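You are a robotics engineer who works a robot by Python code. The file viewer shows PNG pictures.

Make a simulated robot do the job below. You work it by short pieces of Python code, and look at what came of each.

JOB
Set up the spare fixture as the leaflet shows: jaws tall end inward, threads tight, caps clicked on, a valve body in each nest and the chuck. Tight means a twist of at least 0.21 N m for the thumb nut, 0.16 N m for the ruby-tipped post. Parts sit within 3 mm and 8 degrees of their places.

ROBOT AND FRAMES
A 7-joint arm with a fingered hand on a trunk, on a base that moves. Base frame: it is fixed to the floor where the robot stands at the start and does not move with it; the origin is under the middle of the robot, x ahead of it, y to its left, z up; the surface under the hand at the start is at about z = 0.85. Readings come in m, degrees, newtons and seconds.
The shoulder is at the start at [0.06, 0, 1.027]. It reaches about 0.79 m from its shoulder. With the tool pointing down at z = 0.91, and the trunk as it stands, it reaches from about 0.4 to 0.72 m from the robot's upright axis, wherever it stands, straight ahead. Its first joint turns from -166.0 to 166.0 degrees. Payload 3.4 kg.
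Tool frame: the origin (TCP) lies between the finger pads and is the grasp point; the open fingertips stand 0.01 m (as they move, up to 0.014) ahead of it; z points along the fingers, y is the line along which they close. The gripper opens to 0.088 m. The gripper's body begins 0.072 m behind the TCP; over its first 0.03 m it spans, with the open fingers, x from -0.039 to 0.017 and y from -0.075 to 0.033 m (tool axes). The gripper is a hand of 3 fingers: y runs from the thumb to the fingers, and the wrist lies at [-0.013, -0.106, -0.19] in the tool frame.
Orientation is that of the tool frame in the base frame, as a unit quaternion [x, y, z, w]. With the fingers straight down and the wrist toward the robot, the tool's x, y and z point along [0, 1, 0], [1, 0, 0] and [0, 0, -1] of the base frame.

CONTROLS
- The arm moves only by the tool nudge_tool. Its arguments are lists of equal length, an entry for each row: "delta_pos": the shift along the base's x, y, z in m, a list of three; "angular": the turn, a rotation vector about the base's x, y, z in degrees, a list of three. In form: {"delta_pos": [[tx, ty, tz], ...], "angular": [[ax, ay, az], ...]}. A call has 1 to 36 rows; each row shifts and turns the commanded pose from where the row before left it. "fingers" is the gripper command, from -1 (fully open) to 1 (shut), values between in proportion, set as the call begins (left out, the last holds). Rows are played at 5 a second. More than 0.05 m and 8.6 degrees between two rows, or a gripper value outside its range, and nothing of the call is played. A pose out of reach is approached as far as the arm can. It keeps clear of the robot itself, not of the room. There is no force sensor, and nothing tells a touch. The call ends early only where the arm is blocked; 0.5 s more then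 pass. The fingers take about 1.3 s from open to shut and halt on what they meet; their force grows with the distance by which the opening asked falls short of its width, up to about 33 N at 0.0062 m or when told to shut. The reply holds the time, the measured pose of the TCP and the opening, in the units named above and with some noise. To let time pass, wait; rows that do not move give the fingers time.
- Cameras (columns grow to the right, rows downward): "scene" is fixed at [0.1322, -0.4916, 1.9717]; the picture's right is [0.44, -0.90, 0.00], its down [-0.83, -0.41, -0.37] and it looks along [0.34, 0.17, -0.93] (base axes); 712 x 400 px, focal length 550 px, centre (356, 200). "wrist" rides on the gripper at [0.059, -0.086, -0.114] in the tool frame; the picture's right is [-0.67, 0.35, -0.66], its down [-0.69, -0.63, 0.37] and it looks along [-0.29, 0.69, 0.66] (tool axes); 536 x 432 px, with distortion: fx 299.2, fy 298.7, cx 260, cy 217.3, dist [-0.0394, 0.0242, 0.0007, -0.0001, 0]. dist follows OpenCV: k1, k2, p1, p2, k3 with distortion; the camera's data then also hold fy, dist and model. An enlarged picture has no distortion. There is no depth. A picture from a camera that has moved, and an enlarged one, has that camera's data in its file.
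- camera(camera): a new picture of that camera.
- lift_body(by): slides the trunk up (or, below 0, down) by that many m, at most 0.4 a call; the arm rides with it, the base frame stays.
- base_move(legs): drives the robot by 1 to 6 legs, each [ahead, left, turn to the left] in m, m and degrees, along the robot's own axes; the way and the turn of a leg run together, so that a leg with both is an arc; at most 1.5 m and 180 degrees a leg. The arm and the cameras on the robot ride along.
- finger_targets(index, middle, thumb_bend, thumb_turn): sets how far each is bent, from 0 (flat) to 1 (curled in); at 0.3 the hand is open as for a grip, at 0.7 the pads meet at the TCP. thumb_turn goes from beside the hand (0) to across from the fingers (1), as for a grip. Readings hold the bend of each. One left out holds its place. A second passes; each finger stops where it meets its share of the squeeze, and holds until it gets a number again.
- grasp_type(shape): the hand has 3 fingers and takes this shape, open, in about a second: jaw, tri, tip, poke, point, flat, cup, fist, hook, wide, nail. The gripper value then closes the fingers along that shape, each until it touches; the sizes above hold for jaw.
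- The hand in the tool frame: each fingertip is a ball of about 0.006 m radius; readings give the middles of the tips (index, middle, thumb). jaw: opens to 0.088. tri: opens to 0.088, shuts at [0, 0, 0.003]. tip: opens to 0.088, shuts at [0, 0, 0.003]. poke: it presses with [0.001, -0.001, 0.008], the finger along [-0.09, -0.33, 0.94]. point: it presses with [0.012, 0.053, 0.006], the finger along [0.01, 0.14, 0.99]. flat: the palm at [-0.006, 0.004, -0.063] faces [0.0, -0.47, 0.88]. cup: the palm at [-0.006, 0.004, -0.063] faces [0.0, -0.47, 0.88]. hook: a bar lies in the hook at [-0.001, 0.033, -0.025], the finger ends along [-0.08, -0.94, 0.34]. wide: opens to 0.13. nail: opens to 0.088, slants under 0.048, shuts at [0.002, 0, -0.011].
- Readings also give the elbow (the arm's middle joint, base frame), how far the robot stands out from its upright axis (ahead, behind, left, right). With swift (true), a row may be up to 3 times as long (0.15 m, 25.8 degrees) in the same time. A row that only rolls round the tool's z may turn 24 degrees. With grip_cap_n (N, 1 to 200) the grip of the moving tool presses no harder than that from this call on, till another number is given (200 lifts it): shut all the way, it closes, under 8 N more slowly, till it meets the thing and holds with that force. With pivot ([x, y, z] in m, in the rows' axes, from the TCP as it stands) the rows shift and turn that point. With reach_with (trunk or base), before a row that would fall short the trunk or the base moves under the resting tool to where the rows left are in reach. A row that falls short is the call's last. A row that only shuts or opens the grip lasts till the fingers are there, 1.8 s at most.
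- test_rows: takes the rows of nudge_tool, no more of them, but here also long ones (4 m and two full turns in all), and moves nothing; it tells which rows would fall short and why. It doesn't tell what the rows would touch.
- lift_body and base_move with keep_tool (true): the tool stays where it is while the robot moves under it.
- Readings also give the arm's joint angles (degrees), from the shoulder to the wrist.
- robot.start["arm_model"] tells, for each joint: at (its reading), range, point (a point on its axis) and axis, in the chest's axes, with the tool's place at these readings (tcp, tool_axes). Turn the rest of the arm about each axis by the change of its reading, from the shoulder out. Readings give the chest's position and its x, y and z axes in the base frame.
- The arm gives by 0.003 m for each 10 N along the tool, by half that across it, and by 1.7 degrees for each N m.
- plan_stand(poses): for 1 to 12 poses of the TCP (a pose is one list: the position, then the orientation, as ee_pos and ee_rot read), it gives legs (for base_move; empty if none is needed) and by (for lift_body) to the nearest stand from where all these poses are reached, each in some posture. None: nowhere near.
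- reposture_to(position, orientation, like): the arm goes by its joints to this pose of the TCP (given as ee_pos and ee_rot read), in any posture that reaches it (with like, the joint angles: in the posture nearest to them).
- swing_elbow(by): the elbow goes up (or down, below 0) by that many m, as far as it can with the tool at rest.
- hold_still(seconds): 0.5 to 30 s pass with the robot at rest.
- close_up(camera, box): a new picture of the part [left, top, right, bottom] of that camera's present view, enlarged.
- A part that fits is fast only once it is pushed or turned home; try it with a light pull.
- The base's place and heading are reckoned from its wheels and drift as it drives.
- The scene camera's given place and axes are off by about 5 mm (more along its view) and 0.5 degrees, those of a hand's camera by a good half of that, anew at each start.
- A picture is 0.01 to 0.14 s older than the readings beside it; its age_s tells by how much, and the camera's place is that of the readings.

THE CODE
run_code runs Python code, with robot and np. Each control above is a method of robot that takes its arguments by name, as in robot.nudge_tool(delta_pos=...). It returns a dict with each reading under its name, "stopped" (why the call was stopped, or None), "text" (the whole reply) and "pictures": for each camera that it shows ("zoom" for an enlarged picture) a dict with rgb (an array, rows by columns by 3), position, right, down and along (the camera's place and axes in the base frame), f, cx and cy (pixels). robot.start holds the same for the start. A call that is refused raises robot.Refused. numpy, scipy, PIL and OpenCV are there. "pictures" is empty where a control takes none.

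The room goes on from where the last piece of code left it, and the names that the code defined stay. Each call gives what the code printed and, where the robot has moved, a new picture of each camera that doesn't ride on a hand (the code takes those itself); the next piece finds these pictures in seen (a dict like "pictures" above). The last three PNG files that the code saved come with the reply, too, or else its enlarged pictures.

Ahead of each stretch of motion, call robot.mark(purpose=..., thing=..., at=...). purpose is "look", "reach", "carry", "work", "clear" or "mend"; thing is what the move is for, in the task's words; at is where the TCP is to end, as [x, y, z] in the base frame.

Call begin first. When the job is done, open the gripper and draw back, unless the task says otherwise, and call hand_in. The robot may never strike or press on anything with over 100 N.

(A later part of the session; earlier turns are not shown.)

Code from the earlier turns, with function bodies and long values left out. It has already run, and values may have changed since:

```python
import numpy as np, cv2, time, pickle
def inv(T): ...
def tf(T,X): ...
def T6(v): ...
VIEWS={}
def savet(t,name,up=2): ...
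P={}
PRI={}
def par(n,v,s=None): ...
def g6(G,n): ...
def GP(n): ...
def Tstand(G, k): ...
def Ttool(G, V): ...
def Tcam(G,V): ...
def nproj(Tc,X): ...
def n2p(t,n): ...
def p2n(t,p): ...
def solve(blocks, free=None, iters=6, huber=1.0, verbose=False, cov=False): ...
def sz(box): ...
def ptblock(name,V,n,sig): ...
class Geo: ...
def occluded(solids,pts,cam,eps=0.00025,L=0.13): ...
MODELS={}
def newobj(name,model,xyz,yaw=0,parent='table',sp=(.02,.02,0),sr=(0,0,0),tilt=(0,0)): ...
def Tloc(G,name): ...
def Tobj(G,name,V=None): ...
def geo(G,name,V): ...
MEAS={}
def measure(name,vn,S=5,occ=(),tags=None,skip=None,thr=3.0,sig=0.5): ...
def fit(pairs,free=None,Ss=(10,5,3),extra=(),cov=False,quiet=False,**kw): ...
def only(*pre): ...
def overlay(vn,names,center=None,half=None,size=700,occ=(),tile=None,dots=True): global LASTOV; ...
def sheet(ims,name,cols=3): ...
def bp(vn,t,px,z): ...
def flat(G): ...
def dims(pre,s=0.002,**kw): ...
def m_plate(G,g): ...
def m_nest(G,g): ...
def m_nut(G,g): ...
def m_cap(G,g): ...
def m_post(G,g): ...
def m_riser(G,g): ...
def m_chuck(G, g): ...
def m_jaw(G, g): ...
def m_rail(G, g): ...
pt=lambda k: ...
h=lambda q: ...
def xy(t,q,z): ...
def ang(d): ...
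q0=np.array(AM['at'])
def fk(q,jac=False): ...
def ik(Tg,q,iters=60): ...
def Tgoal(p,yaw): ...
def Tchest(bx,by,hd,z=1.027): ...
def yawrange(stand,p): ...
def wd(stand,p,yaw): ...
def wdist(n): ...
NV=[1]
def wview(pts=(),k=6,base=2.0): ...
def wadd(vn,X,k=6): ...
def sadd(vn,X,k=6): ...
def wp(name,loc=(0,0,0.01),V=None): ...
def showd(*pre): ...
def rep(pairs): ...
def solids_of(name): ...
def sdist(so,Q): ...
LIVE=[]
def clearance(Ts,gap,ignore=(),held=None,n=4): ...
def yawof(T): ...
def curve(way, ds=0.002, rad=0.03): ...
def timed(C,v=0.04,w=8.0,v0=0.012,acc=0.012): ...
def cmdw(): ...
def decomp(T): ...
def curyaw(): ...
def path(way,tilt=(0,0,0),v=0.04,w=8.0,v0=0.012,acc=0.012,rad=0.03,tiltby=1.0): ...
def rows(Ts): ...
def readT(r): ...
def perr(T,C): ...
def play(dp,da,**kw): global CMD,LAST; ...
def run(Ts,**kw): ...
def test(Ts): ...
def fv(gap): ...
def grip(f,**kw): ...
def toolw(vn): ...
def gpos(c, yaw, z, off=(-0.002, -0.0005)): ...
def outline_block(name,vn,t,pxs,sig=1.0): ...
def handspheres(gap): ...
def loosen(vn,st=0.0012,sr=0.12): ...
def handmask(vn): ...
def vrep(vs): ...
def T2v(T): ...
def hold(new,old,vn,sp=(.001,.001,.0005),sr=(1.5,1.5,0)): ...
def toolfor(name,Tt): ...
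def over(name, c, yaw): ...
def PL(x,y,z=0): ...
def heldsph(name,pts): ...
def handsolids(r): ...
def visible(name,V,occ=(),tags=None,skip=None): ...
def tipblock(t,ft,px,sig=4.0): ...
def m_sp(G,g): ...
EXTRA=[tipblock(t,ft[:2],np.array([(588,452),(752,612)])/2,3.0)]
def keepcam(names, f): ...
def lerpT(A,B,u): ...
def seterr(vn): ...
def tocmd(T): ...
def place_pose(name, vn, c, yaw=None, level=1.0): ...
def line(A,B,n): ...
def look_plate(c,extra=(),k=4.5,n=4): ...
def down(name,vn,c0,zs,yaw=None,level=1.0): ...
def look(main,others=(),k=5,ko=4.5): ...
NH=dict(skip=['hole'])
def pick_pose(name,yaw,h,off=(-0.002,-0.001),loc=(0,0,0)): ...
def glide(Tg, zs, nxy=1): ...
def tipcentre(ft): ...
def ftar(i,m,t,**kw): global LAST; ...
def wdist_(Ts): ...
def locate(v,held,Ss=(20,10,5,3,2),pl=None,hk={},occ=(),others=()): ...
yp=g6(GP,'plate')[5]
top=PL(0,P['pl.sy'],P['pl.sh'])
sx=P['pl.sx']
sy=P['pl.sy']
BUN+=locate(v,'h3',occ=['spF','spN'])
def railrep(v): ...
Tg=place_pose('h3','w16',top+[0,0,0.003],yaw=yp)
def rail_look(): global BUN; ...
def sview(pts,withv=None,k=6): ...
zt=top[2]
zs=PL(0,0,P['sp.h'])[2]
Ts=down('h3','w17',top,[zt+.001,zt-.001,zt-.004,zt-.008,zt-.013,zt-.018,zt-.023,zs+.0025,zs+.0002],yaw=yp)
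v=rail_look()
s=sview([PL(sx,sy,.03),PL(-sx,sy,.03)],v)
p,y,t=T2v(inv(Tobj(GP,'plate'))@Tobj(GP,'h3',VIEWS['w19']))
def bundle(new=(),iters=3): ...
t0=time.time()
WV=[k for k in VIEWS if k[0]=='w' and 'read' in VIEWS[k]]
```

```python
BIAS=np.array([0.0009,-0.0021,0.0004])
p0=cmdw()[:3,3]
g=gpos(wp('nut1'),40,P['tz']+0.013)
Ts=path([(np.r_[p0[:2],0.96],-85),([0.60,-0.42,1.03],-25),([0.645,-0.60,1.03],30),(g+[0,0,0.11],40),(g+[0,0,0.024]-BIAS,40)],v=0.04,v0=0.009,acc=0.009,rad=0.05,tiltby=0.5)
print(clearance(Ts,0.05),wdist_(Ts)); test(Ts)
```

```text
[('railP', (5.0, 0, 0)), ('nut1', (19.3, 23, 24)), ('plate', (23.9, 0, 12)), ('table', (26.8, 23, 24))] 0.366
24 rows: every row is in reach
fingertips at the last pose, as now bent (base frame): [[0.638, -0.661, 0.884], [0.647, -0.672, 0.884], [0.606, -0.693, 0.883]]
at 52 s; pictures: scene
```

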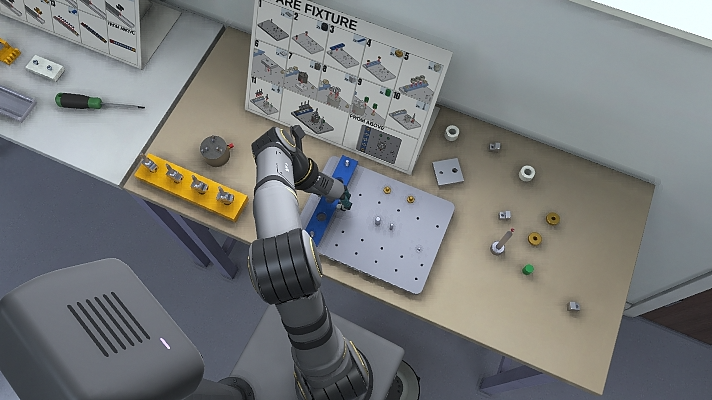

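```python
print(clearance(Ts[3:],0.05,n=8))
robot.mark(purpose='clear',thing='blue rail',at=list(map(float,p0+[0,0,0.05])))
r=grip(fv(0.048))
robot.mark(purpose='reach',thing='first thumb nut',at=list(map(float,g)))
r=run(Ts); print(r['elbow'])
v=look(wp('nut1'),[wp('nut2'),wp('jaw2'),wp('nest3'),wp('post'),wp('jaw1')])
savet(VIEWS[v]['tiles'][0],'l1.png')
prs=[('nut1',v),('nut2',v),('jaw2',v),('nest3',v),('jaw1',v)]
fit(prs,only('V'+v),Ss=(20,10,4,2)); vrep([v]); seterr(v); BUN+=prs
s=sview([PL(sx,sy,.03),PL(-sx,sy,.03),PL(0,sy,.03)])
sheet([overlay(v,['nut1'],size=500),overlay(v,['nut2'],size=500),overlay(s,['railP'],size=500)],'l2.png')
```

```text
[('nut1', (19.3, 20, 24)), ('table', (26.8, 20, 24)), ('cap2', (32.4, 20, 24)), ('jaw2', (32.6, 20, 0)), ('nut2', (34.7, 20, 12)), ('post', (41.7, 14, 24)), ('railP', (64.4, 0, 24)), ('plate', (81.0, 1, 12))]
t 53.5 rows 1 pos [0.5015, -0.2567, 0.8949] yaw -84.8 err [ 2.01 -1.65  0.61 -0.16  0.13  0.32] open 0.0486 q [-54.3, 23.6, -14.4, 105.1, -23.6, 73.2, 137.0] stop None
tips [[0.0049, 0.0299, 0.0035], [-0.009, 0.0301, 0.0032], [0.0008, -0.0304, 0.0021]] bend [0.48, 0.48, 0.49, 0.99]
t 59.5 rows 24 pos [0.625, -0.6781, 0.8867] yaw 40.5 err [ 0.58 -1.03  0.11 -0.19  0.21  0.25] open 0.0486 q [18.4, 49.4, -36.5, 73.9, 67.5, 75.2, -110.4] stop None
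[0.376, -0.5168, 1.1751]
('nut1', 'w21') n 60 / 65 med|r| 0.68 px inl 0.80
('nut2', 'w21') none
('jaw2', 'w21') n 87 / 91 med|r| 0.55 px inl 0.78
('nest3', 'w21') n 16 / 28 med|r| 0.78 px inl 0.69
('jaw1', 'w21') n 85 / 89 med|r| 0.44 px inl 0.82
w21 V [ 0.22  0.44 -0.18  0.12  0.08  0.02] true-cmd [ 0.76 -1.63  0.12 -0.21  0.12  0.26] cam-cmd [ 0.57 -2.08 -0.05 -0.2  -0.02  0.28] read-cmd [ 0.58 -1.03  0.11 -0.19  0.21  0.25]
at 59 s; pictures: scene, l1.png, l2.png
```

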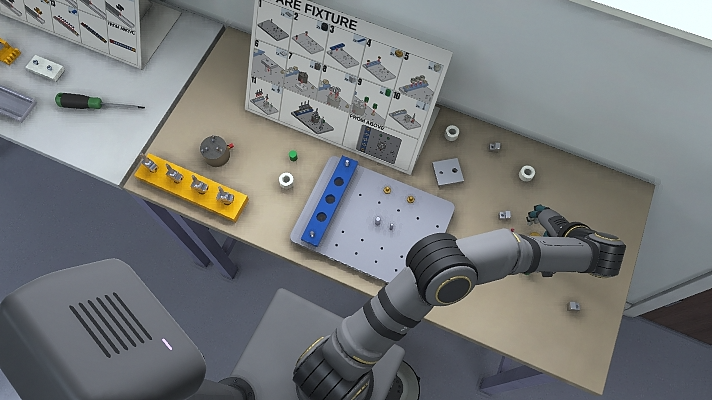

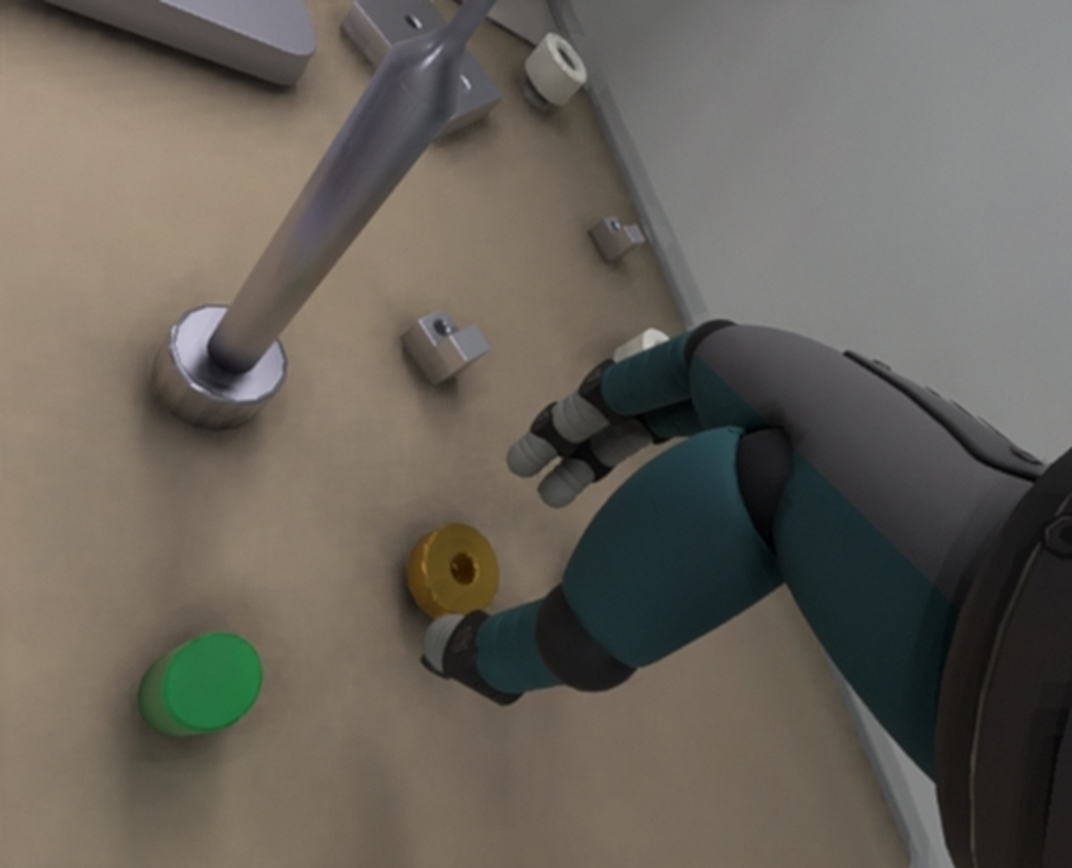

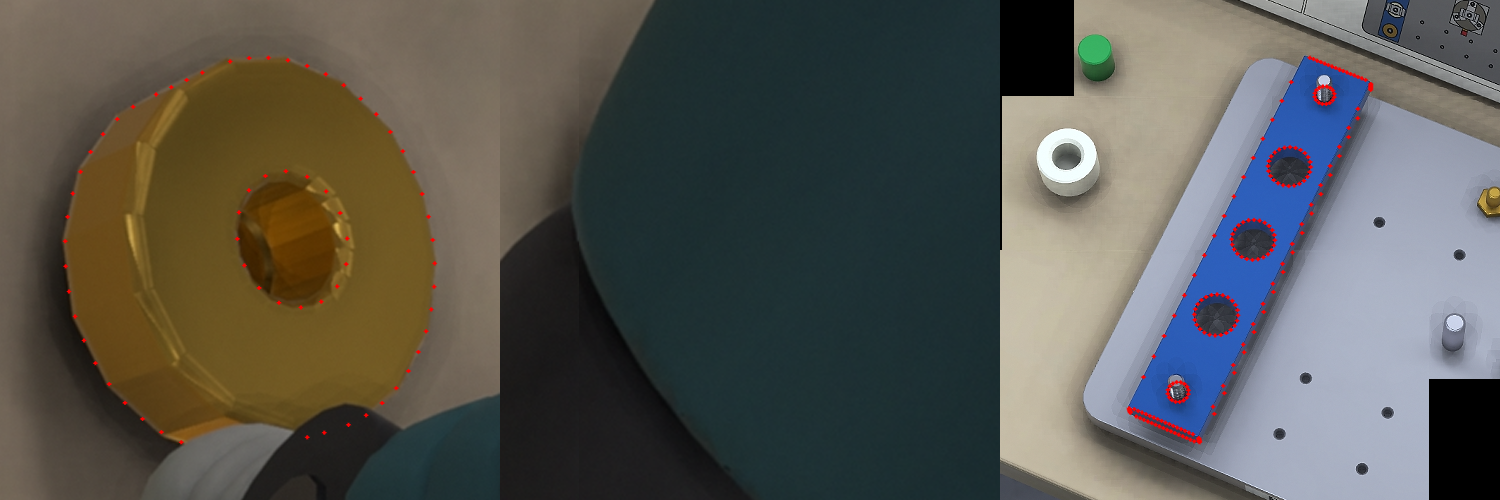

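```python
def m_nut(G,g):
    D=lambda k:G('nu.'+k); R=D('R'); n=16; a=np.arange(n+1)*2*np.pi/n; V=np.stack([R*np.cos(a),R*np.sin(a)],1); z0=D('z0'); z1=D('h')-0.0006
    d=g.cam[:2]; am=(a[:-1]+a[1:])/2; front=(d[0]*np.cos(am)+d[1]*np.sin(am))>R
    for i in range(n):
        for z,vis in ((z0,front[i]),(z1,not front[i])):
            g.seg((*V[i],z),(*V[i+1],z),4,'rim',.15); g.v[-1][:]=vis
        g.seg((*V[i],z0),(*V[i],z1),4,'sil',.2); g.v[-1][:]=front[i]!=front[i-1]
    g.circ(0,0,D('h'),D('hr'),n=16,tag='hole'); g.solids.append(('c',0,0,R*0.975,z0,z1))
MODELS['nutp']=m_nut; par('nu.R',0.01385,0.001)
def polyfit(name,v,Ss=(6,3,2),kw={}):
    best=None; base={k:P[k] for k in P if k.startswith(name+'.')}
    for y in np.arange(0,22.5,4.5):
        P.update(base); P[name+'.5']=base[name+'.5']+y-9; PRI[name+'.5']=(P[name+'.5'],10)
        fit([(name,v,kw)],only(name),Ss=Ss,quiet=True); r=MEAS[(name,v)](GP); sc=np.mean(np.minimum(np.abs(r),3))
        if best is None or sc<best[0]: best=(sc,{k:P[k] for k in base})
    P.update(best[1]); PRI[name+'.5']=(P[name+'.5'],10); fit([(name,v,kw)],only(name),Ss=(3,2))
newobj('nut1p','nutp',[*wp('nut1')[:2],0],sr=(0,0,10)); polyfit('nut1p','w21',kw=NH)
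fit([('nut1p','w21',NH)],only('nut1p','nu.R','nu.z0'),Ss=(3,2)); showd('nu'); print(g6(GP,'nut1p'),wp('nut1'))
Tg=pick_pose('nut1p',40,0.0128,off=(-0.002,0.0005)); print(perr(Tg,cmdw()))
r=run(glide(Tg,[.017,.008,.003,0],2),fingers=fv(0.04),grip_cap_n=25)
r=ftar(0.615,0.615,0.66)
v=look(wp('nut1'),[wp('jaw2'),wp('post'),wp('cap2')])
fit([('jaw2',v),('post',v),('cap2',v)],only('V'+v),Ss=(15,8,4,2)); vrep([v])
x,rr=tipcentre(r['fingertips'])
newobj('nut1c','nutp',[*tf(toolw(v),[x[0],x[1],0])[:2],0],g6(GP,'nut1p')[5],sr=(0,0,10))
fit([('nut1c',v,NH)],only('nut1c'),Ss=(20,10,5),quiet=True); polyfit('nut1c',v,kw=NH); print((g6(GP,'nut1c')-g6(GP,'nut1p'))*[1e3,1e3,1e3,1,1,1])
hold('h4','nut1c',v,sp=(.003,.003,.0007),sr=(3,3,5))
sheet([overlay('w21',['nut1p'],size=600),overlay(v,['nut1c'],size=600)],'l2.png')
```

```text
('nut1p', 'w21') n 59 / 64 med|r| 0.26 px inl 0.92
('nut1p', 'w21') n 60 / 64 med|r| 0.26 px inl 0.90
nu {'r': 13.69, 'h': 13.93, 'z0': 4.87, 'sr': 10.0, 'hr': 4.95, 'R': 13.8}
[ 0.6281 -0.6803  0.      0.      0.      4.9204] [ 0.6281 -0.6803  0.8599]
[ -0.6111  -1.1123 -23.9244   0.214   -0.123   -0.2578]
t 60.6 rows 4 pos [0.6241, -0.6794, 0.8627] yaw 39.9 err [ 0.28 -1.23  0.04 -0.3   0.29 -0.  ] open 0.0392 q [19.2, 51.4, -35.1, 74.7, 68.7, 73.0, -112.4] stop None
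t 61.8 open 0.0172 tips [[0.0048, 0.0178, 0.0039], [-0.0089, 0.0167, 0.0048], [0.0021, -0.0149, 0.0038]] bend [0.59, 0.6, 0.67, 1.0] centre [-0.81  1.8 ] 16.95
('jaw2', 'w23') n 87 / 91 med|r| 0.67 px inl 0.78
('post', 'w23') n 64 / 70 med|r| 0.40 px inl 0.78
('cap2', 'w23') n 50 / 50 med|r| 0.55 px inl 0.72
w23 V [ 0.44 -0.39  0.45 -0.2   0.05 -0.1 ] true-cmd [ 1.1  -1.5   0.7  -0.17  0.11  0.15] cam-cmd [ 1.7  -1.58  1.15 -0.33  0.23  0.06] read-cmd [ 0.48 -0.73  0.44 -0.2   0.24 -0.  ]
('nut1c', 'w23') n 37 / 44 med|r| 0.35 px inl 0.89
[  0.8845   0.2625   0.       0.       0.     -22.6519]
h4 [  0.9905  -2.2499 -13.378   -0.0295   0.039  -57.6273]
at 62 s; pictures: scene, l2.png
```

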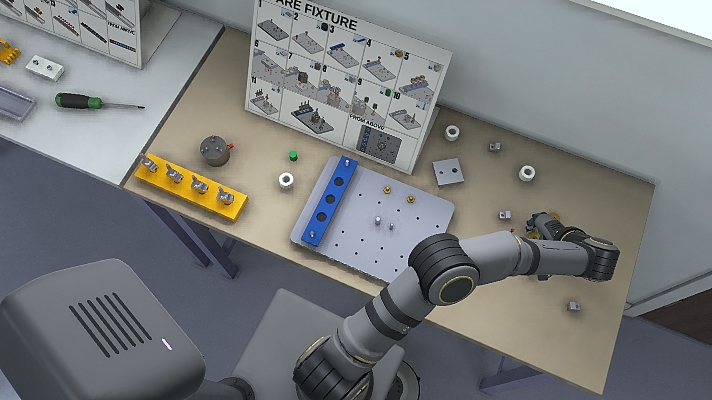

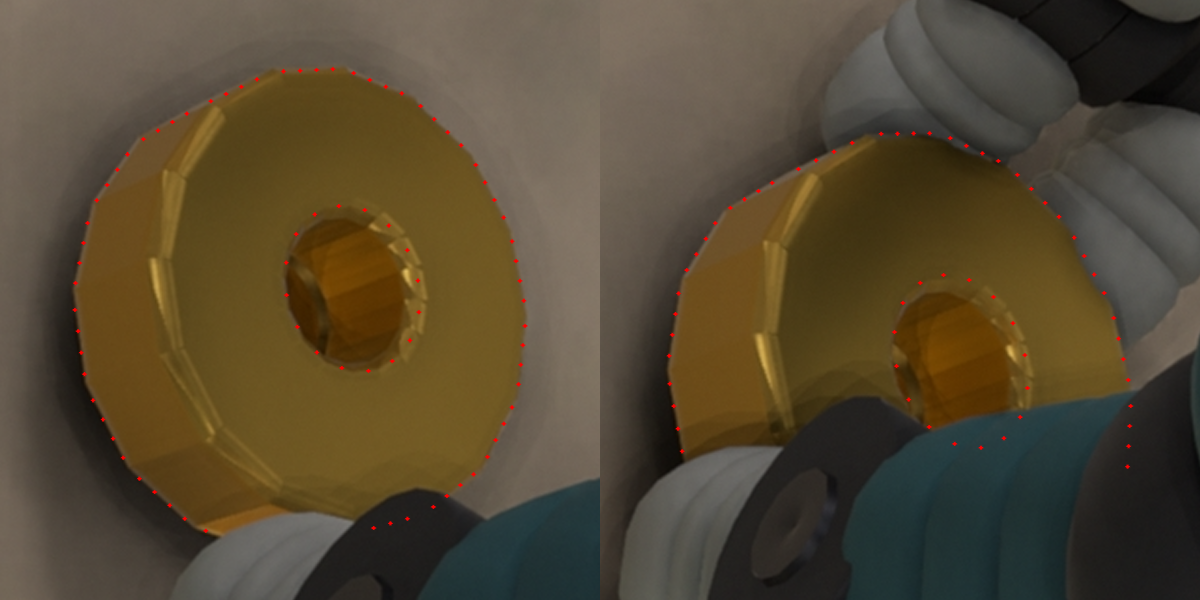

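```python
LIVE.remove('nut1')
def sweep(p,z,y0,ys,q=None):
    Ti=inv(Tchest(0.118,-0.43,-0.17,z)); b=np.degrees(np.arctan2(p[1]+0.43,p[0]-0.118)); qq=q0.copy(); qq[0]=-b; qq[2]=0
    qs,_=ik(Ti@Tgoal(p,y0),qq); out={}
    for seq in ([y for y in ys if y>=y0],[y for y in ys if y<y0][::-1]):
        q=qs
        for y in seq: q,e=ik(Ti@Tgoal(p,y),q); out[y]=(q.round(0),round(e*1000,1))
    for y in ys: print(y,*out[y],clearance([Tgoal(p,y)],0.04,['railP','plate','spF','spN'],n=1))
sweep(PL(sx,sy,.043),1.027,20,list(range(-140,161,20)))
print(); sweep(PL(-sx,sy,.043),0.93,-40,list(range(-120,161,20)))
```

```text
-140 [-42.  61. -34.  45.  15. 114. 156.] 0.2 [('leaflet', (26.6, 0, 43))]
-120 [-48.  56. -33.  56.   4. 104. 140.] 0.1 [('leaflet', (34.1, 0, 43))]
-100 [-54.  49. -32.  68.  -6.  91. 127.] 0.0 [('table', (50.7, 0, 24))]
-80 [-58.  41. -31.  81. -15.  77. 116.] 0.0 [('table', (50.7, 0, 24))]
-60 [-61.  33. -31.  93. -23.  63. 106.] 0.0 [('table', (50.7, 0, 24))]
-40 [-63.  25. -31. 104. -31.  48.  95.] 0.0 [('table', (50.7, 0, 24))]
-20 [-61.  19. -31. 112. -37.  34.  82.] 0.0 [('leaflet', (49.0, 0, 0))]
0 [-53.  14. -26. 118. -34.  20.  58.] 0.1 [('leaflet', (48.7, 0, 0))]
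20 [-23.  11.  -0. 119.  -7.  13.   9.] 0.0 [('leaflet', (47.6, 0, 12))]
40 [ 12.  15.  31. 116.  22.  17. -43.] 0.1 [('leaflet', (48.7, 0, 12))]
60 [ 23.  23.  40. 110.  26.  29. -68.] 0.0 [('table', (50.7, 0, 24))]
80 [ 23.  30.  41. 101.  21.  43. -83.] 0.0 [('table', (50.7, 0, 24))]
100 [ 20.  38.  41.  89.  15.  58. -94.] 0.0 [('table', (50.7, 0, 24))]
120 [  15.   46.   40.   77.    9.   74. -105.] 0.0 [('table', (50.7, 0, 24))]
140 [   8.   53.   40.   64.    2.   89. -117.] 0.0 [('table', (50.7, 0, 24))]
160 [   0.   59.   39.   52.   -5.  102. -130.] 0.1 [('leaflet', (42.5, 0, 42))]

-120 [ -9.  14.  40.  99. -15. 106. 172.] 0.2 [('table', (50.7, 0, 24))]
-100 [  4.  13.  59. 104. -25. 104. 159.] 0.2 [('table', (50.7, 0, 24))]
-80 [ 20.   7.  77. 111. -31.  97. 143.] 0.2 [('table', (50.7, 0, 24))]
-60 [ 15. -14.  65. 119. -23.  80. 114.] 0.0 [('table', (50.7, 0, 24))]
-40 [  3. -23.  52. 126. -21.  67.  94.] 0.0 [('table', (50.7, 0, 24))]
-20 [ -8. -29.  39. 134. -19.  55.  74.] 0.0 [('table', (50.7, 0, 24))]
0 [-19. -33.  24. 139. -16.  44.  52.] 0.0 [('table', (50.7, 0, 24))]
20 [-32. -34.   7. 142. -12.  37.  26.] 0.1 [('table', (50.7, 0, 24))]
40 [-47. -35. -13. 142.  -6.  35.  -2.] 0.1 [('table', (50.7, 0, 24))]
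60 [-63. -35. -32. 139.  -1.  39. -29.] 0.0 [('table', (50.7, 0, 24))]
80 [-77. -35. -48. 133.   3.  47. -52.] 0.0 [('table', (50.7, 0, 24))]
100 [-92. -34. -62. 126.   6.  57. -72.] 0.0 [('table', (50.7, 0, 24))]
120 [-107.  -33.  -74.  118.    6.   69.  -88.] 0.0 [('table', (50.7, 0, 24))]
140 [-123.  -34.  -85.  110.    2.   80. -100.] 0.0 [('table', (50.7, 0, 24))]
160 [-136.  -40.  -90.  104.   -5.   91. -108.] 0.1 [('table', (50.7, 0, 24))]
at 62 s; pictures: none, as the robot has not moved
```

```python
top=PL(sx,sy,P['pl.sh']); g=over('h4',top+[0,0,0.006],110)-BIAS; p0=cmdw()[:3,3]
Ts=path([(np.r_[p0[:2],0.98],40),([0.645,-0.58,1.03],42),([0.60,-0.38,1.01],85),(g+[0,0,0.035],110),(g,110)],v=0.04,v0=0.008,acc=0.009,rad=0.05)
print(clearance(Ts[2:],0.03,held=heldsph('h4',[(0,0,.009,.014)])),wdist_(Ts)); test(Ts)
robot.mark(purpose='carry',thing='first thumb nut',at=list(map(float,g-[0,0,0.01])))
r=run(Ts); print(r['fingertips'],r['elbow'])
def nut_look(s,held,Ss=(20,10,5,3)):
    global BUN
    v=look(PL(s*sx,sy,.048),[PL(s*sx,sy,.03),PL(s*.044,sy,.027),PL(0,sy,.027),PL(.045,.03),PL(s*.1,.14),PL(s*.1,.05)],k=5,ko=4)
    prs=[('plate',v,dict(skip=['foot'],occ=[held,'railP','spF','spN'])),('railP',v,dict(occ=[held,'plate']))]
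    fit(prs,only('V'+v),Ss=(12,6,3,2)); vrep([v]); seterr(v); BUN+=prs
    fit([(held,v,NH)],only(held),Ss=Ss); print(held,g6(GP,held)*[1e3,1e3,1e3,1,1,1])
    print('nut bottom - stud top',(wp(held,(0,0,0),VIEWS[v])-PL(s*sx,sy,P['pl.sh']))*1000,T2v(Tobj(GP,held,VIEWS[v]))[1:])
    return v
v=nut_look(1,'h4'); savet(VIEWS[v]['tiles'][0],'l1.png')
sheet([overlay(v,['plate','h4','railP'],size=900,center=top,half=0.035,occ=['h4','railP'])],'l2.png')
```

```text
[('plate', (1.4, 16, 47)), ('railP', (18.1, 16, 47)), ('spF', (29.8, 16, 47)), ('table', (43.8, 0, 47))] 0.46
19 rows: every row is in reach
fingertips at the last pose, as now bent (base frame): [[0.575, -0.239, 0.927], [0.588, -0.234, 0.927], [0.589, -0.268, 0.928]]
t 66.5 rows 19 pos [0.584, -0.2519, 0.9313] yaw 110.0 err [-0.99 -0.44 -0.13 -0.18  0.22 -0.17] open 0.0166 q [-24.1, 33.8, -19.2, 83.8, 47.4, 79.3, -118.5] stop None
[[0.0044, 0.016, 0.0043], [-0.0085, 0.0159, 0.0049], [0.0016, -0.0162, 0.0043]] [0.3381, -0.3699, 1.2262]
('plate', 'w24') n 46 / 56 med|r| 0.61 px inl 0.63
('railP', 'w24') n 153 / 160 med|r| 0.34 px inl 0.95
w24 V [-0.38  0.93  0.63 -0.05  0.08 -0.02] true-cmd [-0.07 -1.25 -0.62 -0.14  0.14 -0.25] cam-cmd [-0.11 -2.25  0.01 -0.17  0.05 -0.27] read-cmd [-0.99 -0.44 -0.13 -0.18  0.22 -0.17]
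('h4', 'w24') n 37 / 42 med|r| 0.35 px inl 0.78
h4 [  0.0817  -3.328  -13.2842  -2.0129  -0.2132 -57.1827]
nut bottom - stud top [0.3281 0.3196 5.0655] (np.float64(52.58299183937516), array([ 0.7382, -1.684 ]))
at 67 s; pictures: scene, l1.png, l2.png
```

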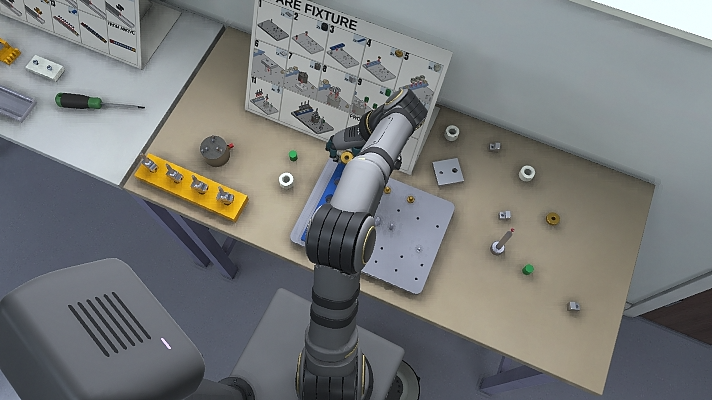

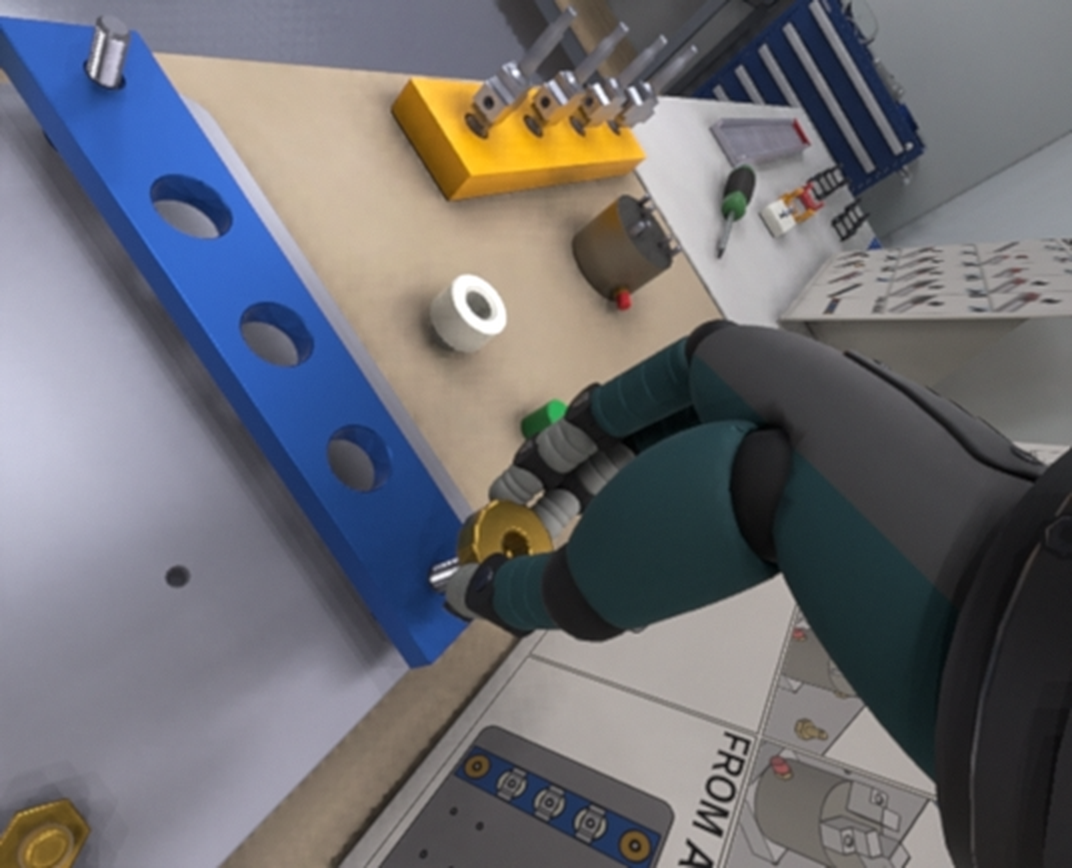

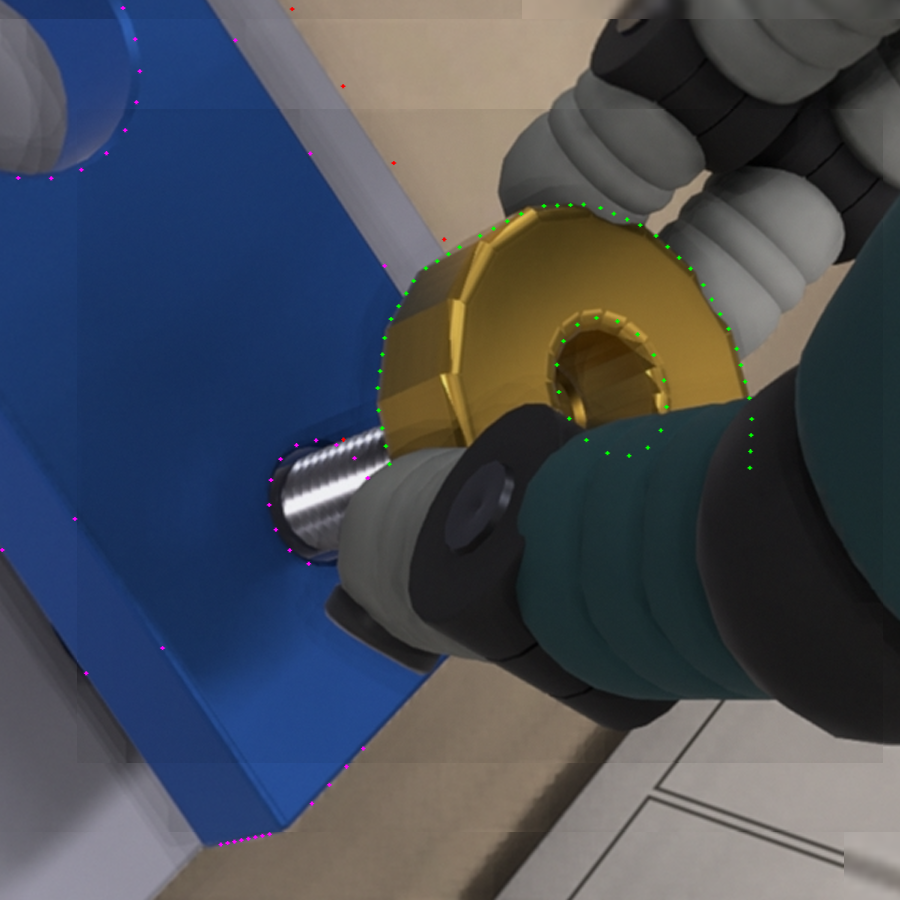

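```python
for X in ([.4,-.04,.91],[.4,.06,.91]): wadd('w24',X,6)
wadd('w24',wp('chuck',(0,0,.02)),6); wadd('w24',wp('nest1'),6)
savet(VIEWS['w24']['tiles'][-4],'l1.png')
zt=top[2]
Ts=down('h4','w24',top,[zt+.0025,zt,zt-.002,zt-.004,zt-.0055],level=0.5)
r=run(Ts); print(r['fingertips'])
v=nut_look(1,'h4')
sheet([overlay(v,['plate','h4','railP'],size=900,center=top,half=0.035,occ=['h4','railP'])],'l2.png')
```

```text
t 67.9 rows 5 pos [0.5862, -0.2522, 0.9203] yaw 110.4 err [ 1.34 -0.51 -0.62 -0.27 -0.    0.18] open 0.0166 q [-23.7, 35.3, -18.8, 83.3, 47.3, 79.3, -118.9] stop None
[[0.0044, 0.016, 0.0043], [-0.0085, 0.0159, 0.0049], [0.0016, -0.0162, 0.0043]]
('plate', 'w25') n 37 / 48 med|r| 0.62 px inl 0.65
('railP', 'w25') n 140 / 142 med|r| 0.38 px inl 0.91
w25 V [-0.55 -0.74  1.34 -0.05 -0.    0.  ] true-cmd [ 0.27 -2.21 -0.5  -0.21  0.07  0.11] cam-cmd [-0.47 -1.69  0.84 -0.26  0.06  0.11] read-cmd [ 1.34 -0.51 -0.62 -0.27 -0.    0.18]
('h4', 'w25') n 37 / 43 med|r| 0.77 px inl 0.78
h4 [  0.0561  -3.0198 -13.2009  -0.2603  -1.4389 -54.1622]
nut bottom - stud top [ 0.0703 -1.0875 -5.2938] (np.float64(55.94551050924587), array([0.8555, 1.164 ]))
at 68 s; pictures: scene, l1.png, l2.png
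```

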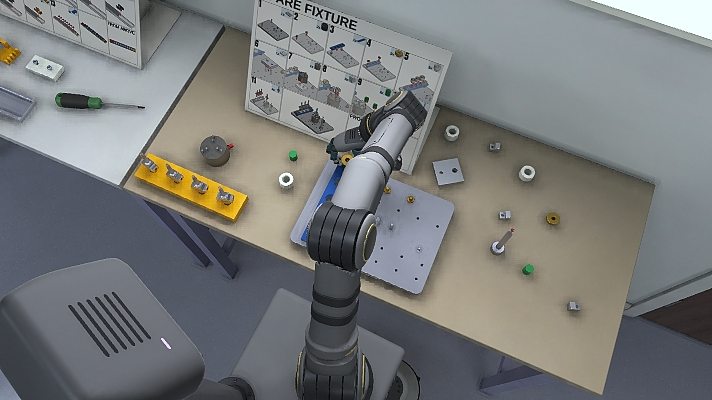

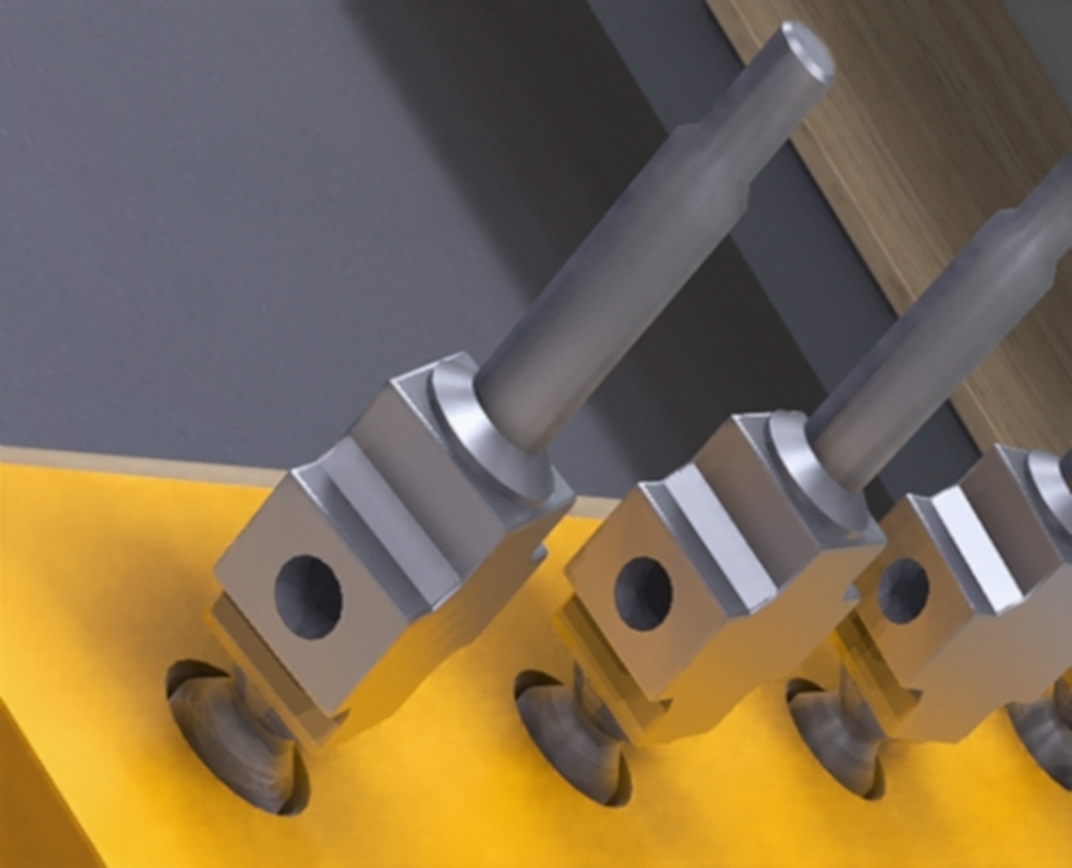

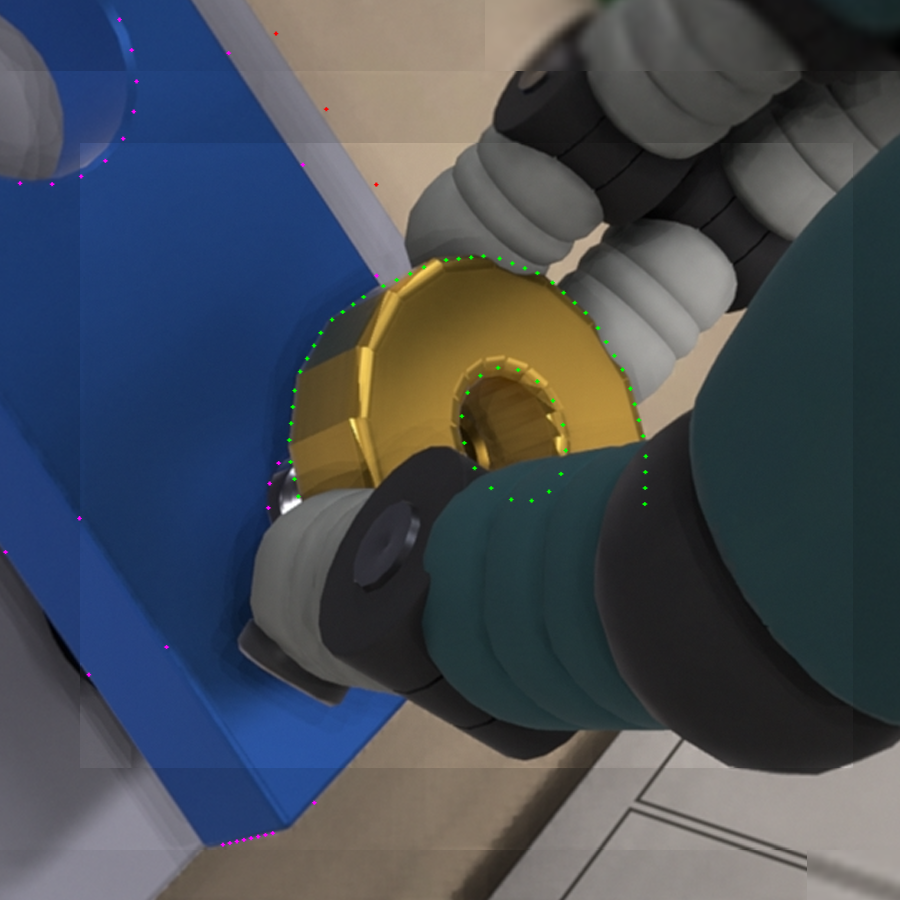

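```python
def m_nut(G,g):
    D=lambda k:G('nu.'+k); R=D('R'); n=16; a=np.arange(n+1)*2*np.pi/n; U=np.stack([np.cos(a),np.sin(a)],1); V=R*U; z0=D('z0'); h=D('h'); z1=h-D('ch')
    d=g.cam[:2]; am=(a[:-1]+a[1:])/2; front=(d[0]*np.cos(am)+d[1]*np.sin(am))>R
    for i in range(n):
        for z,vis in ((z0,front[i]),(z1,not front[i])):
            g.seg((*V[i],z),(*V[i+1],z),4,'rim',.15); g.v[-1][:]=vis
        g.seg((*V[i],z0),(*V[i],z1),4,'sil',.2); g.v[-1][:]=front[i]!=front[i-1]
    for i in range(n):
        g.seg((*V[i],z1),(*V[i+1],z1),3,'fine1',.2); g.v[-1][:]=front[i]
        g.seg((*U[i]*(R-D('cr')),h),(*U[i+1]*(R-D('cr')),h),3,'fine2',.2); g.v[-1][:]=front[i]
        g.seg((*U[i]*D('h2'),h),(*U[i+1]*D('h2'),h),2,'fine3',.3)
        g.seg((*V[i],z0),(*V[i],z1),3,'fine4',.25); g.v[-1][:]=front[i] and front[i-1]
    g.solids.append(('c',0,0,R*0.96,z0,z1))
MODELS['nutp']=m_nut; dims('nu',ch=0.7,cr=0.7,h2=5.4,s=0.0004)
NF=dict(skip=['fine'])
fit([('nut1p','w21'),('nut1c','w23')],only('nut1p','nut1c','nu.R','nu.z0','nu.ch','nu.cr','nu.h2','nu.h'),Ss=(4,3,2)); showd('nu')
hold('h4','nut1c','w23',sp=(.003,.003,.0005),sr=(1.5,1.5,5))
for v in ('w24','w25'):
    fit([('h4',v,NF)],only('h4'),Ss=(20,10,5),quiet=True); fit([('h4',v)],only('h4'),Ss=(4,3,2)); print(g6(GP,'h4')*[1e3,1e3,1e3,1,1,1])
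    print('nut bottom - stud top',(wp('h4',(0,0,0),VIEWS[v])-top)*1000,T2v(Tobj(GP,'h4',VIEWS[v]))[1:])
sheet([overlay('w21',['nut1p'],size=600),overlay('w24',['h4'],size=600),overlay('w25',['h4'],size=600)],'l2.png')
```

```text
('nut1p', 'w21') n 136 / 161 med|r| 0.49 px inl 0.74
('nut1c', 'w23') n 85 / 110 med|r| 0.37 px inl 0.79
nu {'r': 13.69, 'h': 13.67, 'z0': 4.59, 'sr': 10.0, 'hr': 4.95, 'R': 14.02, 'ch': 1.07, 'cr': 0.72, 'h2': 5.23}
h4 [  1.2602  -2.5831 -13.378   -0.0295   0.039  -57.7206]
('h4', 'w24') n 80 / 102 med|r| 0.37 px inl 0.79
[  0.7841  -3.6902 -13.4946  -1.9663  -1.5098 -55.5953]
nut bottom - stud top [0.4311 1.1025 4.8528] (np.float64(54.15255511194808), array([ 1.9424, -1.2021]))
('h4', 'w25') n 81 / 103 med|r| 0.49 px inl 0.81
[  0.6479  -3.7926 -13.4715  -2.1591  -1.5136 -56.1188]
nut bottom - stud top [ 0.5879 -0.2689 -5.581 ] (np.float64(53.98654126275092), array([ 1.5785, -0.5934]))
at 68 s; pictures: l2.png
```

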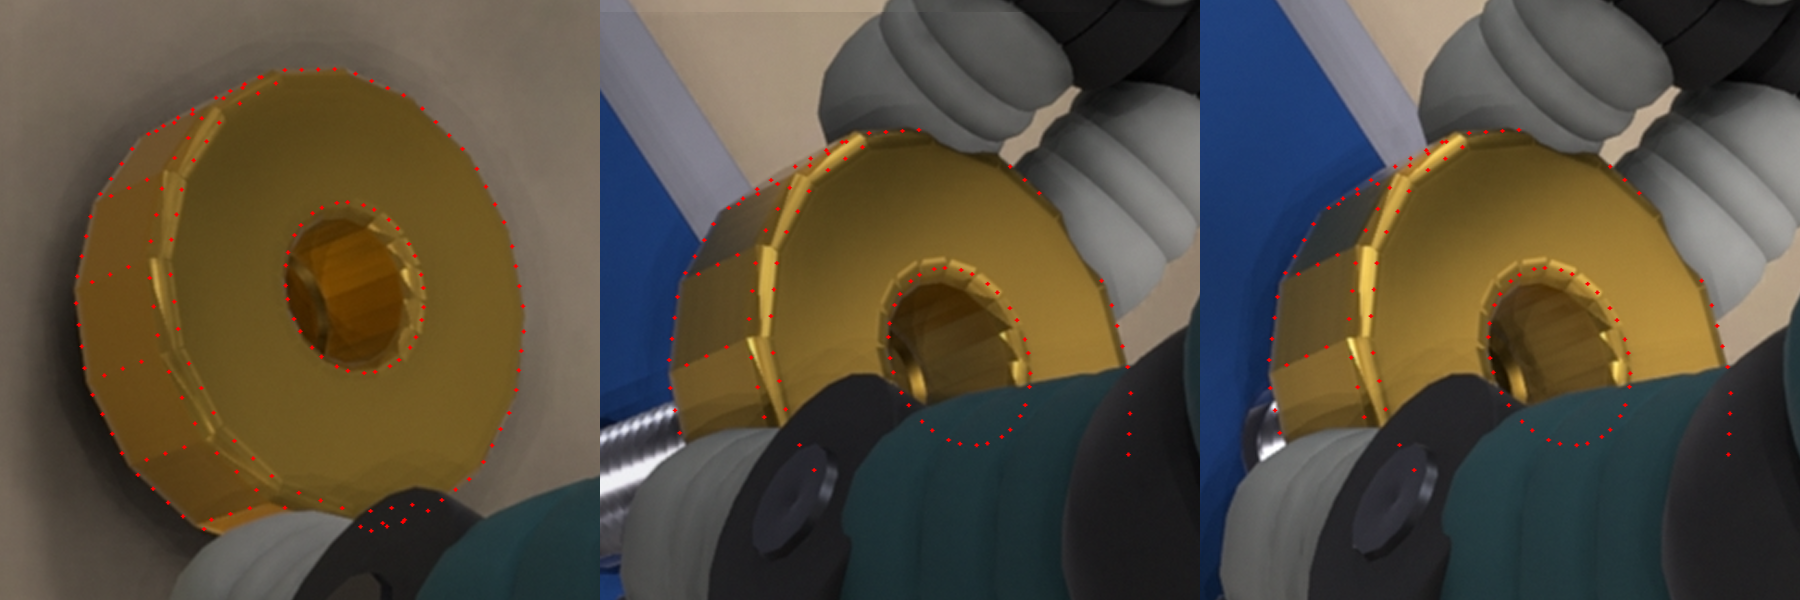

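```python
dims('nu',R=13.82,h=13.9,z0=4.9,ch=0.75,cr=0.7,h2=5.6,s=0.0001)
fit([('nut1p','w21'),('nut1c','w23'),('h4','w25'),('h4','w24')],only('nut1p','nut1c','h4','nu.R','nu.z0','nu.ch','nu.cr','nu.h2','nu.h'),Ss=(5,3,2)); showd('nu'); print(g6(GP,'h4')*[1e3,1e3,1e3,1,1,1])
print('nut bottom - stud top',(wp('h4',(0,0,0),VIEWS['w25'])-top)*1000,T2v(Tobj(GP,'h4',VIEWS['w25']))[1:])
def nut_look(s,held,Ss=(10,5),refit=True):
    global BUN
    v=look(PL(s*sx,sy,.044),[PL(s*.044,sy,.027),PL(0,sy,.027),PL(.045,.03),PL(s*.1,.14),PL(s*.1,.05)],k=5,ko=4)
    prs=[('plate',v,dict(skip=['foot'],occ=[held,'railP','spF','spN'])),('railP',v,dict(occ=[held,'plate']))]
    fit(prs,only('V'+v),Ss=(12,6,3,2),quiet=True); rep(prs); vrep([v]); seterr(v); BUN+=prs
    if refit:
        fit([(held,v,NF)],only(held),Ss=Ss,quiet=True); fit([(held,v)],only(held),Ss=(4,3,2)); print(held,g6(GP,held)*[1e3,1e3,1e3,1,1,1])
    print('nut bottom - stud top',(wp(held,(0,0,0),VIEWS[v])-PL(s*sx,sy,P['pl.sh']))*1000,T2v(Tobj(GP,held,VIEWS[v]))[1:])
    return v
seterr('w25')
Ts=down('h4','w25',top,[zt-.008,zt-.0105,zt-.0125],level=0.6)
r=run(Ts); print(r['fingertips'])
v=nut_look(1,'h4')
sheet([overlay(v,['h4','railP'],size=900,center=top,half=0.035,occ=['h4','railP'])],'l2.png')
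```

```text
('nut1p', 'w21') n 135 / 162 med|r| 0.52 px inl 0.79
('nut1c', 'w23') n 84 / 113 med|r| 0.67 px inl 0.69
('h4', 'w25') n 89 / 109 med|r| 0.47 px inl 0.78
('h4', 'w24') n 84 / 109 med|r| 0.50 px inl 0.82
nu {'r': 13.69, 'h': 14.04, 'z0': 4.75, 'sr': 10.0, 'hr': 4.95, 'R': 13.76, 'ch': 0.8, 'cr': 0.67, 'h2': 5.3}
[  0.2902  -3.4412 -13.3501  -2.2354  -0.8154 -56.241 ]
nut bottom - stud top [ 0.3831 -0.7244 -5.4517] (np.float64(53.879217843908975), array([ 0.9493, -0.905 ]))
t 68.8 rows 3 pos [0.5856, -0.2535, 0.9139] yaw 110.4 err [ 1.   -2.67 -0.01 -0.02 -0.02  0.17] open 0.0166 q [-23.7, 36.3, -18.6, 82.9, 47.2, 79.0, -118.8] stop None
[[0.0044, 0.016, 0.0043], [-0.0098, 0.0164, 0.0024], [0.0016, -0.0162, 0.0043]]
[('plate', 'w26', 34, 0.5), ('railP', 'w26', 133, 0.42)]
w26 V [-0.05  0.33  1.15 -0.05  0.   -0.02] true-cmd [ 0.65 -2.28  0.09  0.05 -0.01  0.07] cam-cmd [ 0.76 -2.59  1.24  0.01 -0.03  0.05] read-cmd [ 1.   -2.67 -0.01 -0.02 -0.02  0.17]
('h4', 'w26') n 85 / 108 med|r| 0.55 px inl 0.74
h4 [  0.0701  -3.2721 -13.4628  -1.8954  -0.0459 -56.362 ]
nut bottom - stud top [  0.3123  -0.2789 -12.0006] (np.float64(53.73085769023362), array([-0.1957, -0.3866]))
at 69 s; pictures: scene, l2.png
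```

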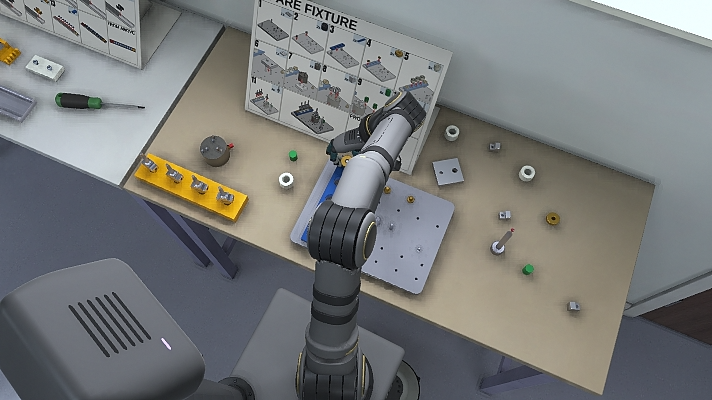

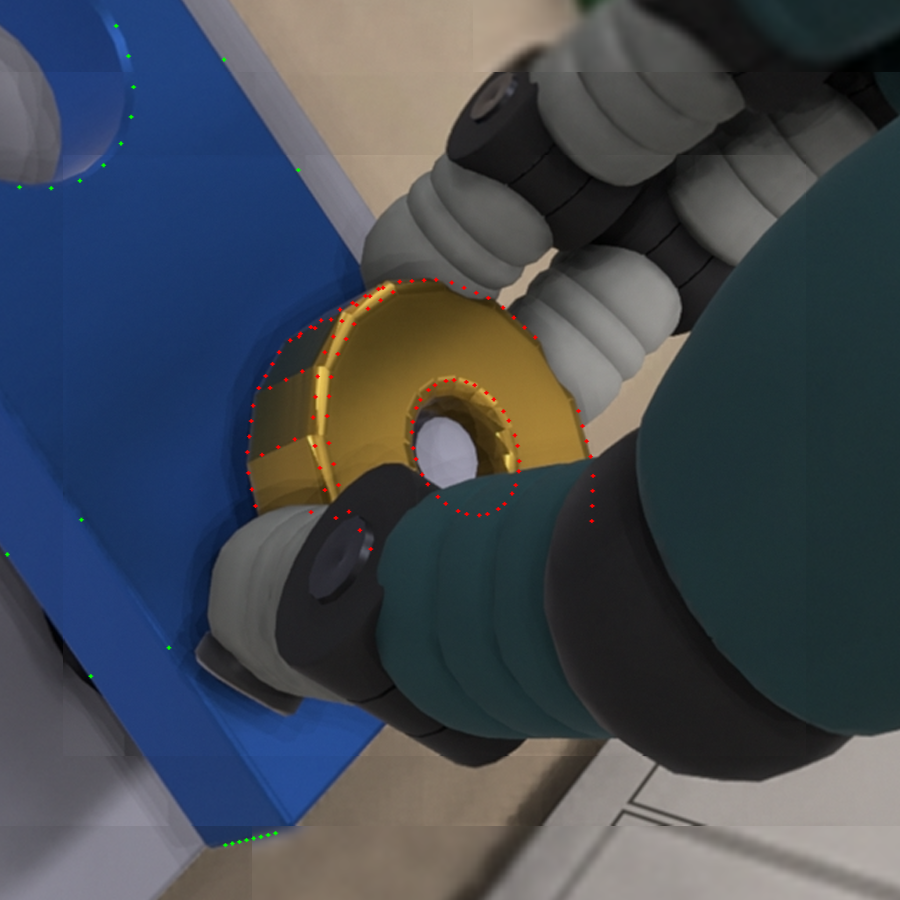

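```python
print('rail top - stud top',(wp('railP',(sx,0,P['ra.h']))-top)*1000)
Ts=down('h4','w26',top,[zt-.0145,zt-.0165],level=0)
r=run(Ts); print(r['fingertips'])
v=nut_look(1,'h4')
sheet([overlay(v,['h4','railP'],size=900,center=top,half=0.035,occ=['h4','railP'])],'l2.png')
```

```text
rail top - stud top [  0.2161  -0.0273 -17.4912]
t 69.4 rows 2 pos [0.5848, -0.2542, 0.9136] yaw 110.4 err [ 0.51 -3.65  4.19  0.13 -0.23  0.17] open 0.0164 q [-23.7, 36.4, -18.5, 83.2, 47.4, 78.7, -119.0] stop None
[[0.0046, 0.0147, 0.0034], [-0.0098, 0.0164, 0.0024], [0.0021, -0.0157, 0.004]]
[('plate', 'w27', 29, 0.5), ('railP', 'w27', 134, 0.4)]
w27 V [-0.67  0.3   1.25 -0.06  0.   -0.02] true-cmd [ 0.6  -2.28  3.18  0.15 -0.15  0.11] cam-cmd [ 0.1  -2.78  4.45  0.1  -0.17  0.09] read-cmd [ 0.51 -3.65  4.19  0.13 -0.23  0.17]
('h4', 'w27') n 76 / 98 med|r| 0.51 px inl 0.64
h4 [  1.0245  -3.6132 -13.5527  -0.0555  -0.9414 -54.7401]
nut bottom - stud top [ -0.0319   1.0367 -13.5067] (np.float64(55.378974826230966), array([0.1089, 1.5071]))
at 69 s; pictures: scene, l2.png
```

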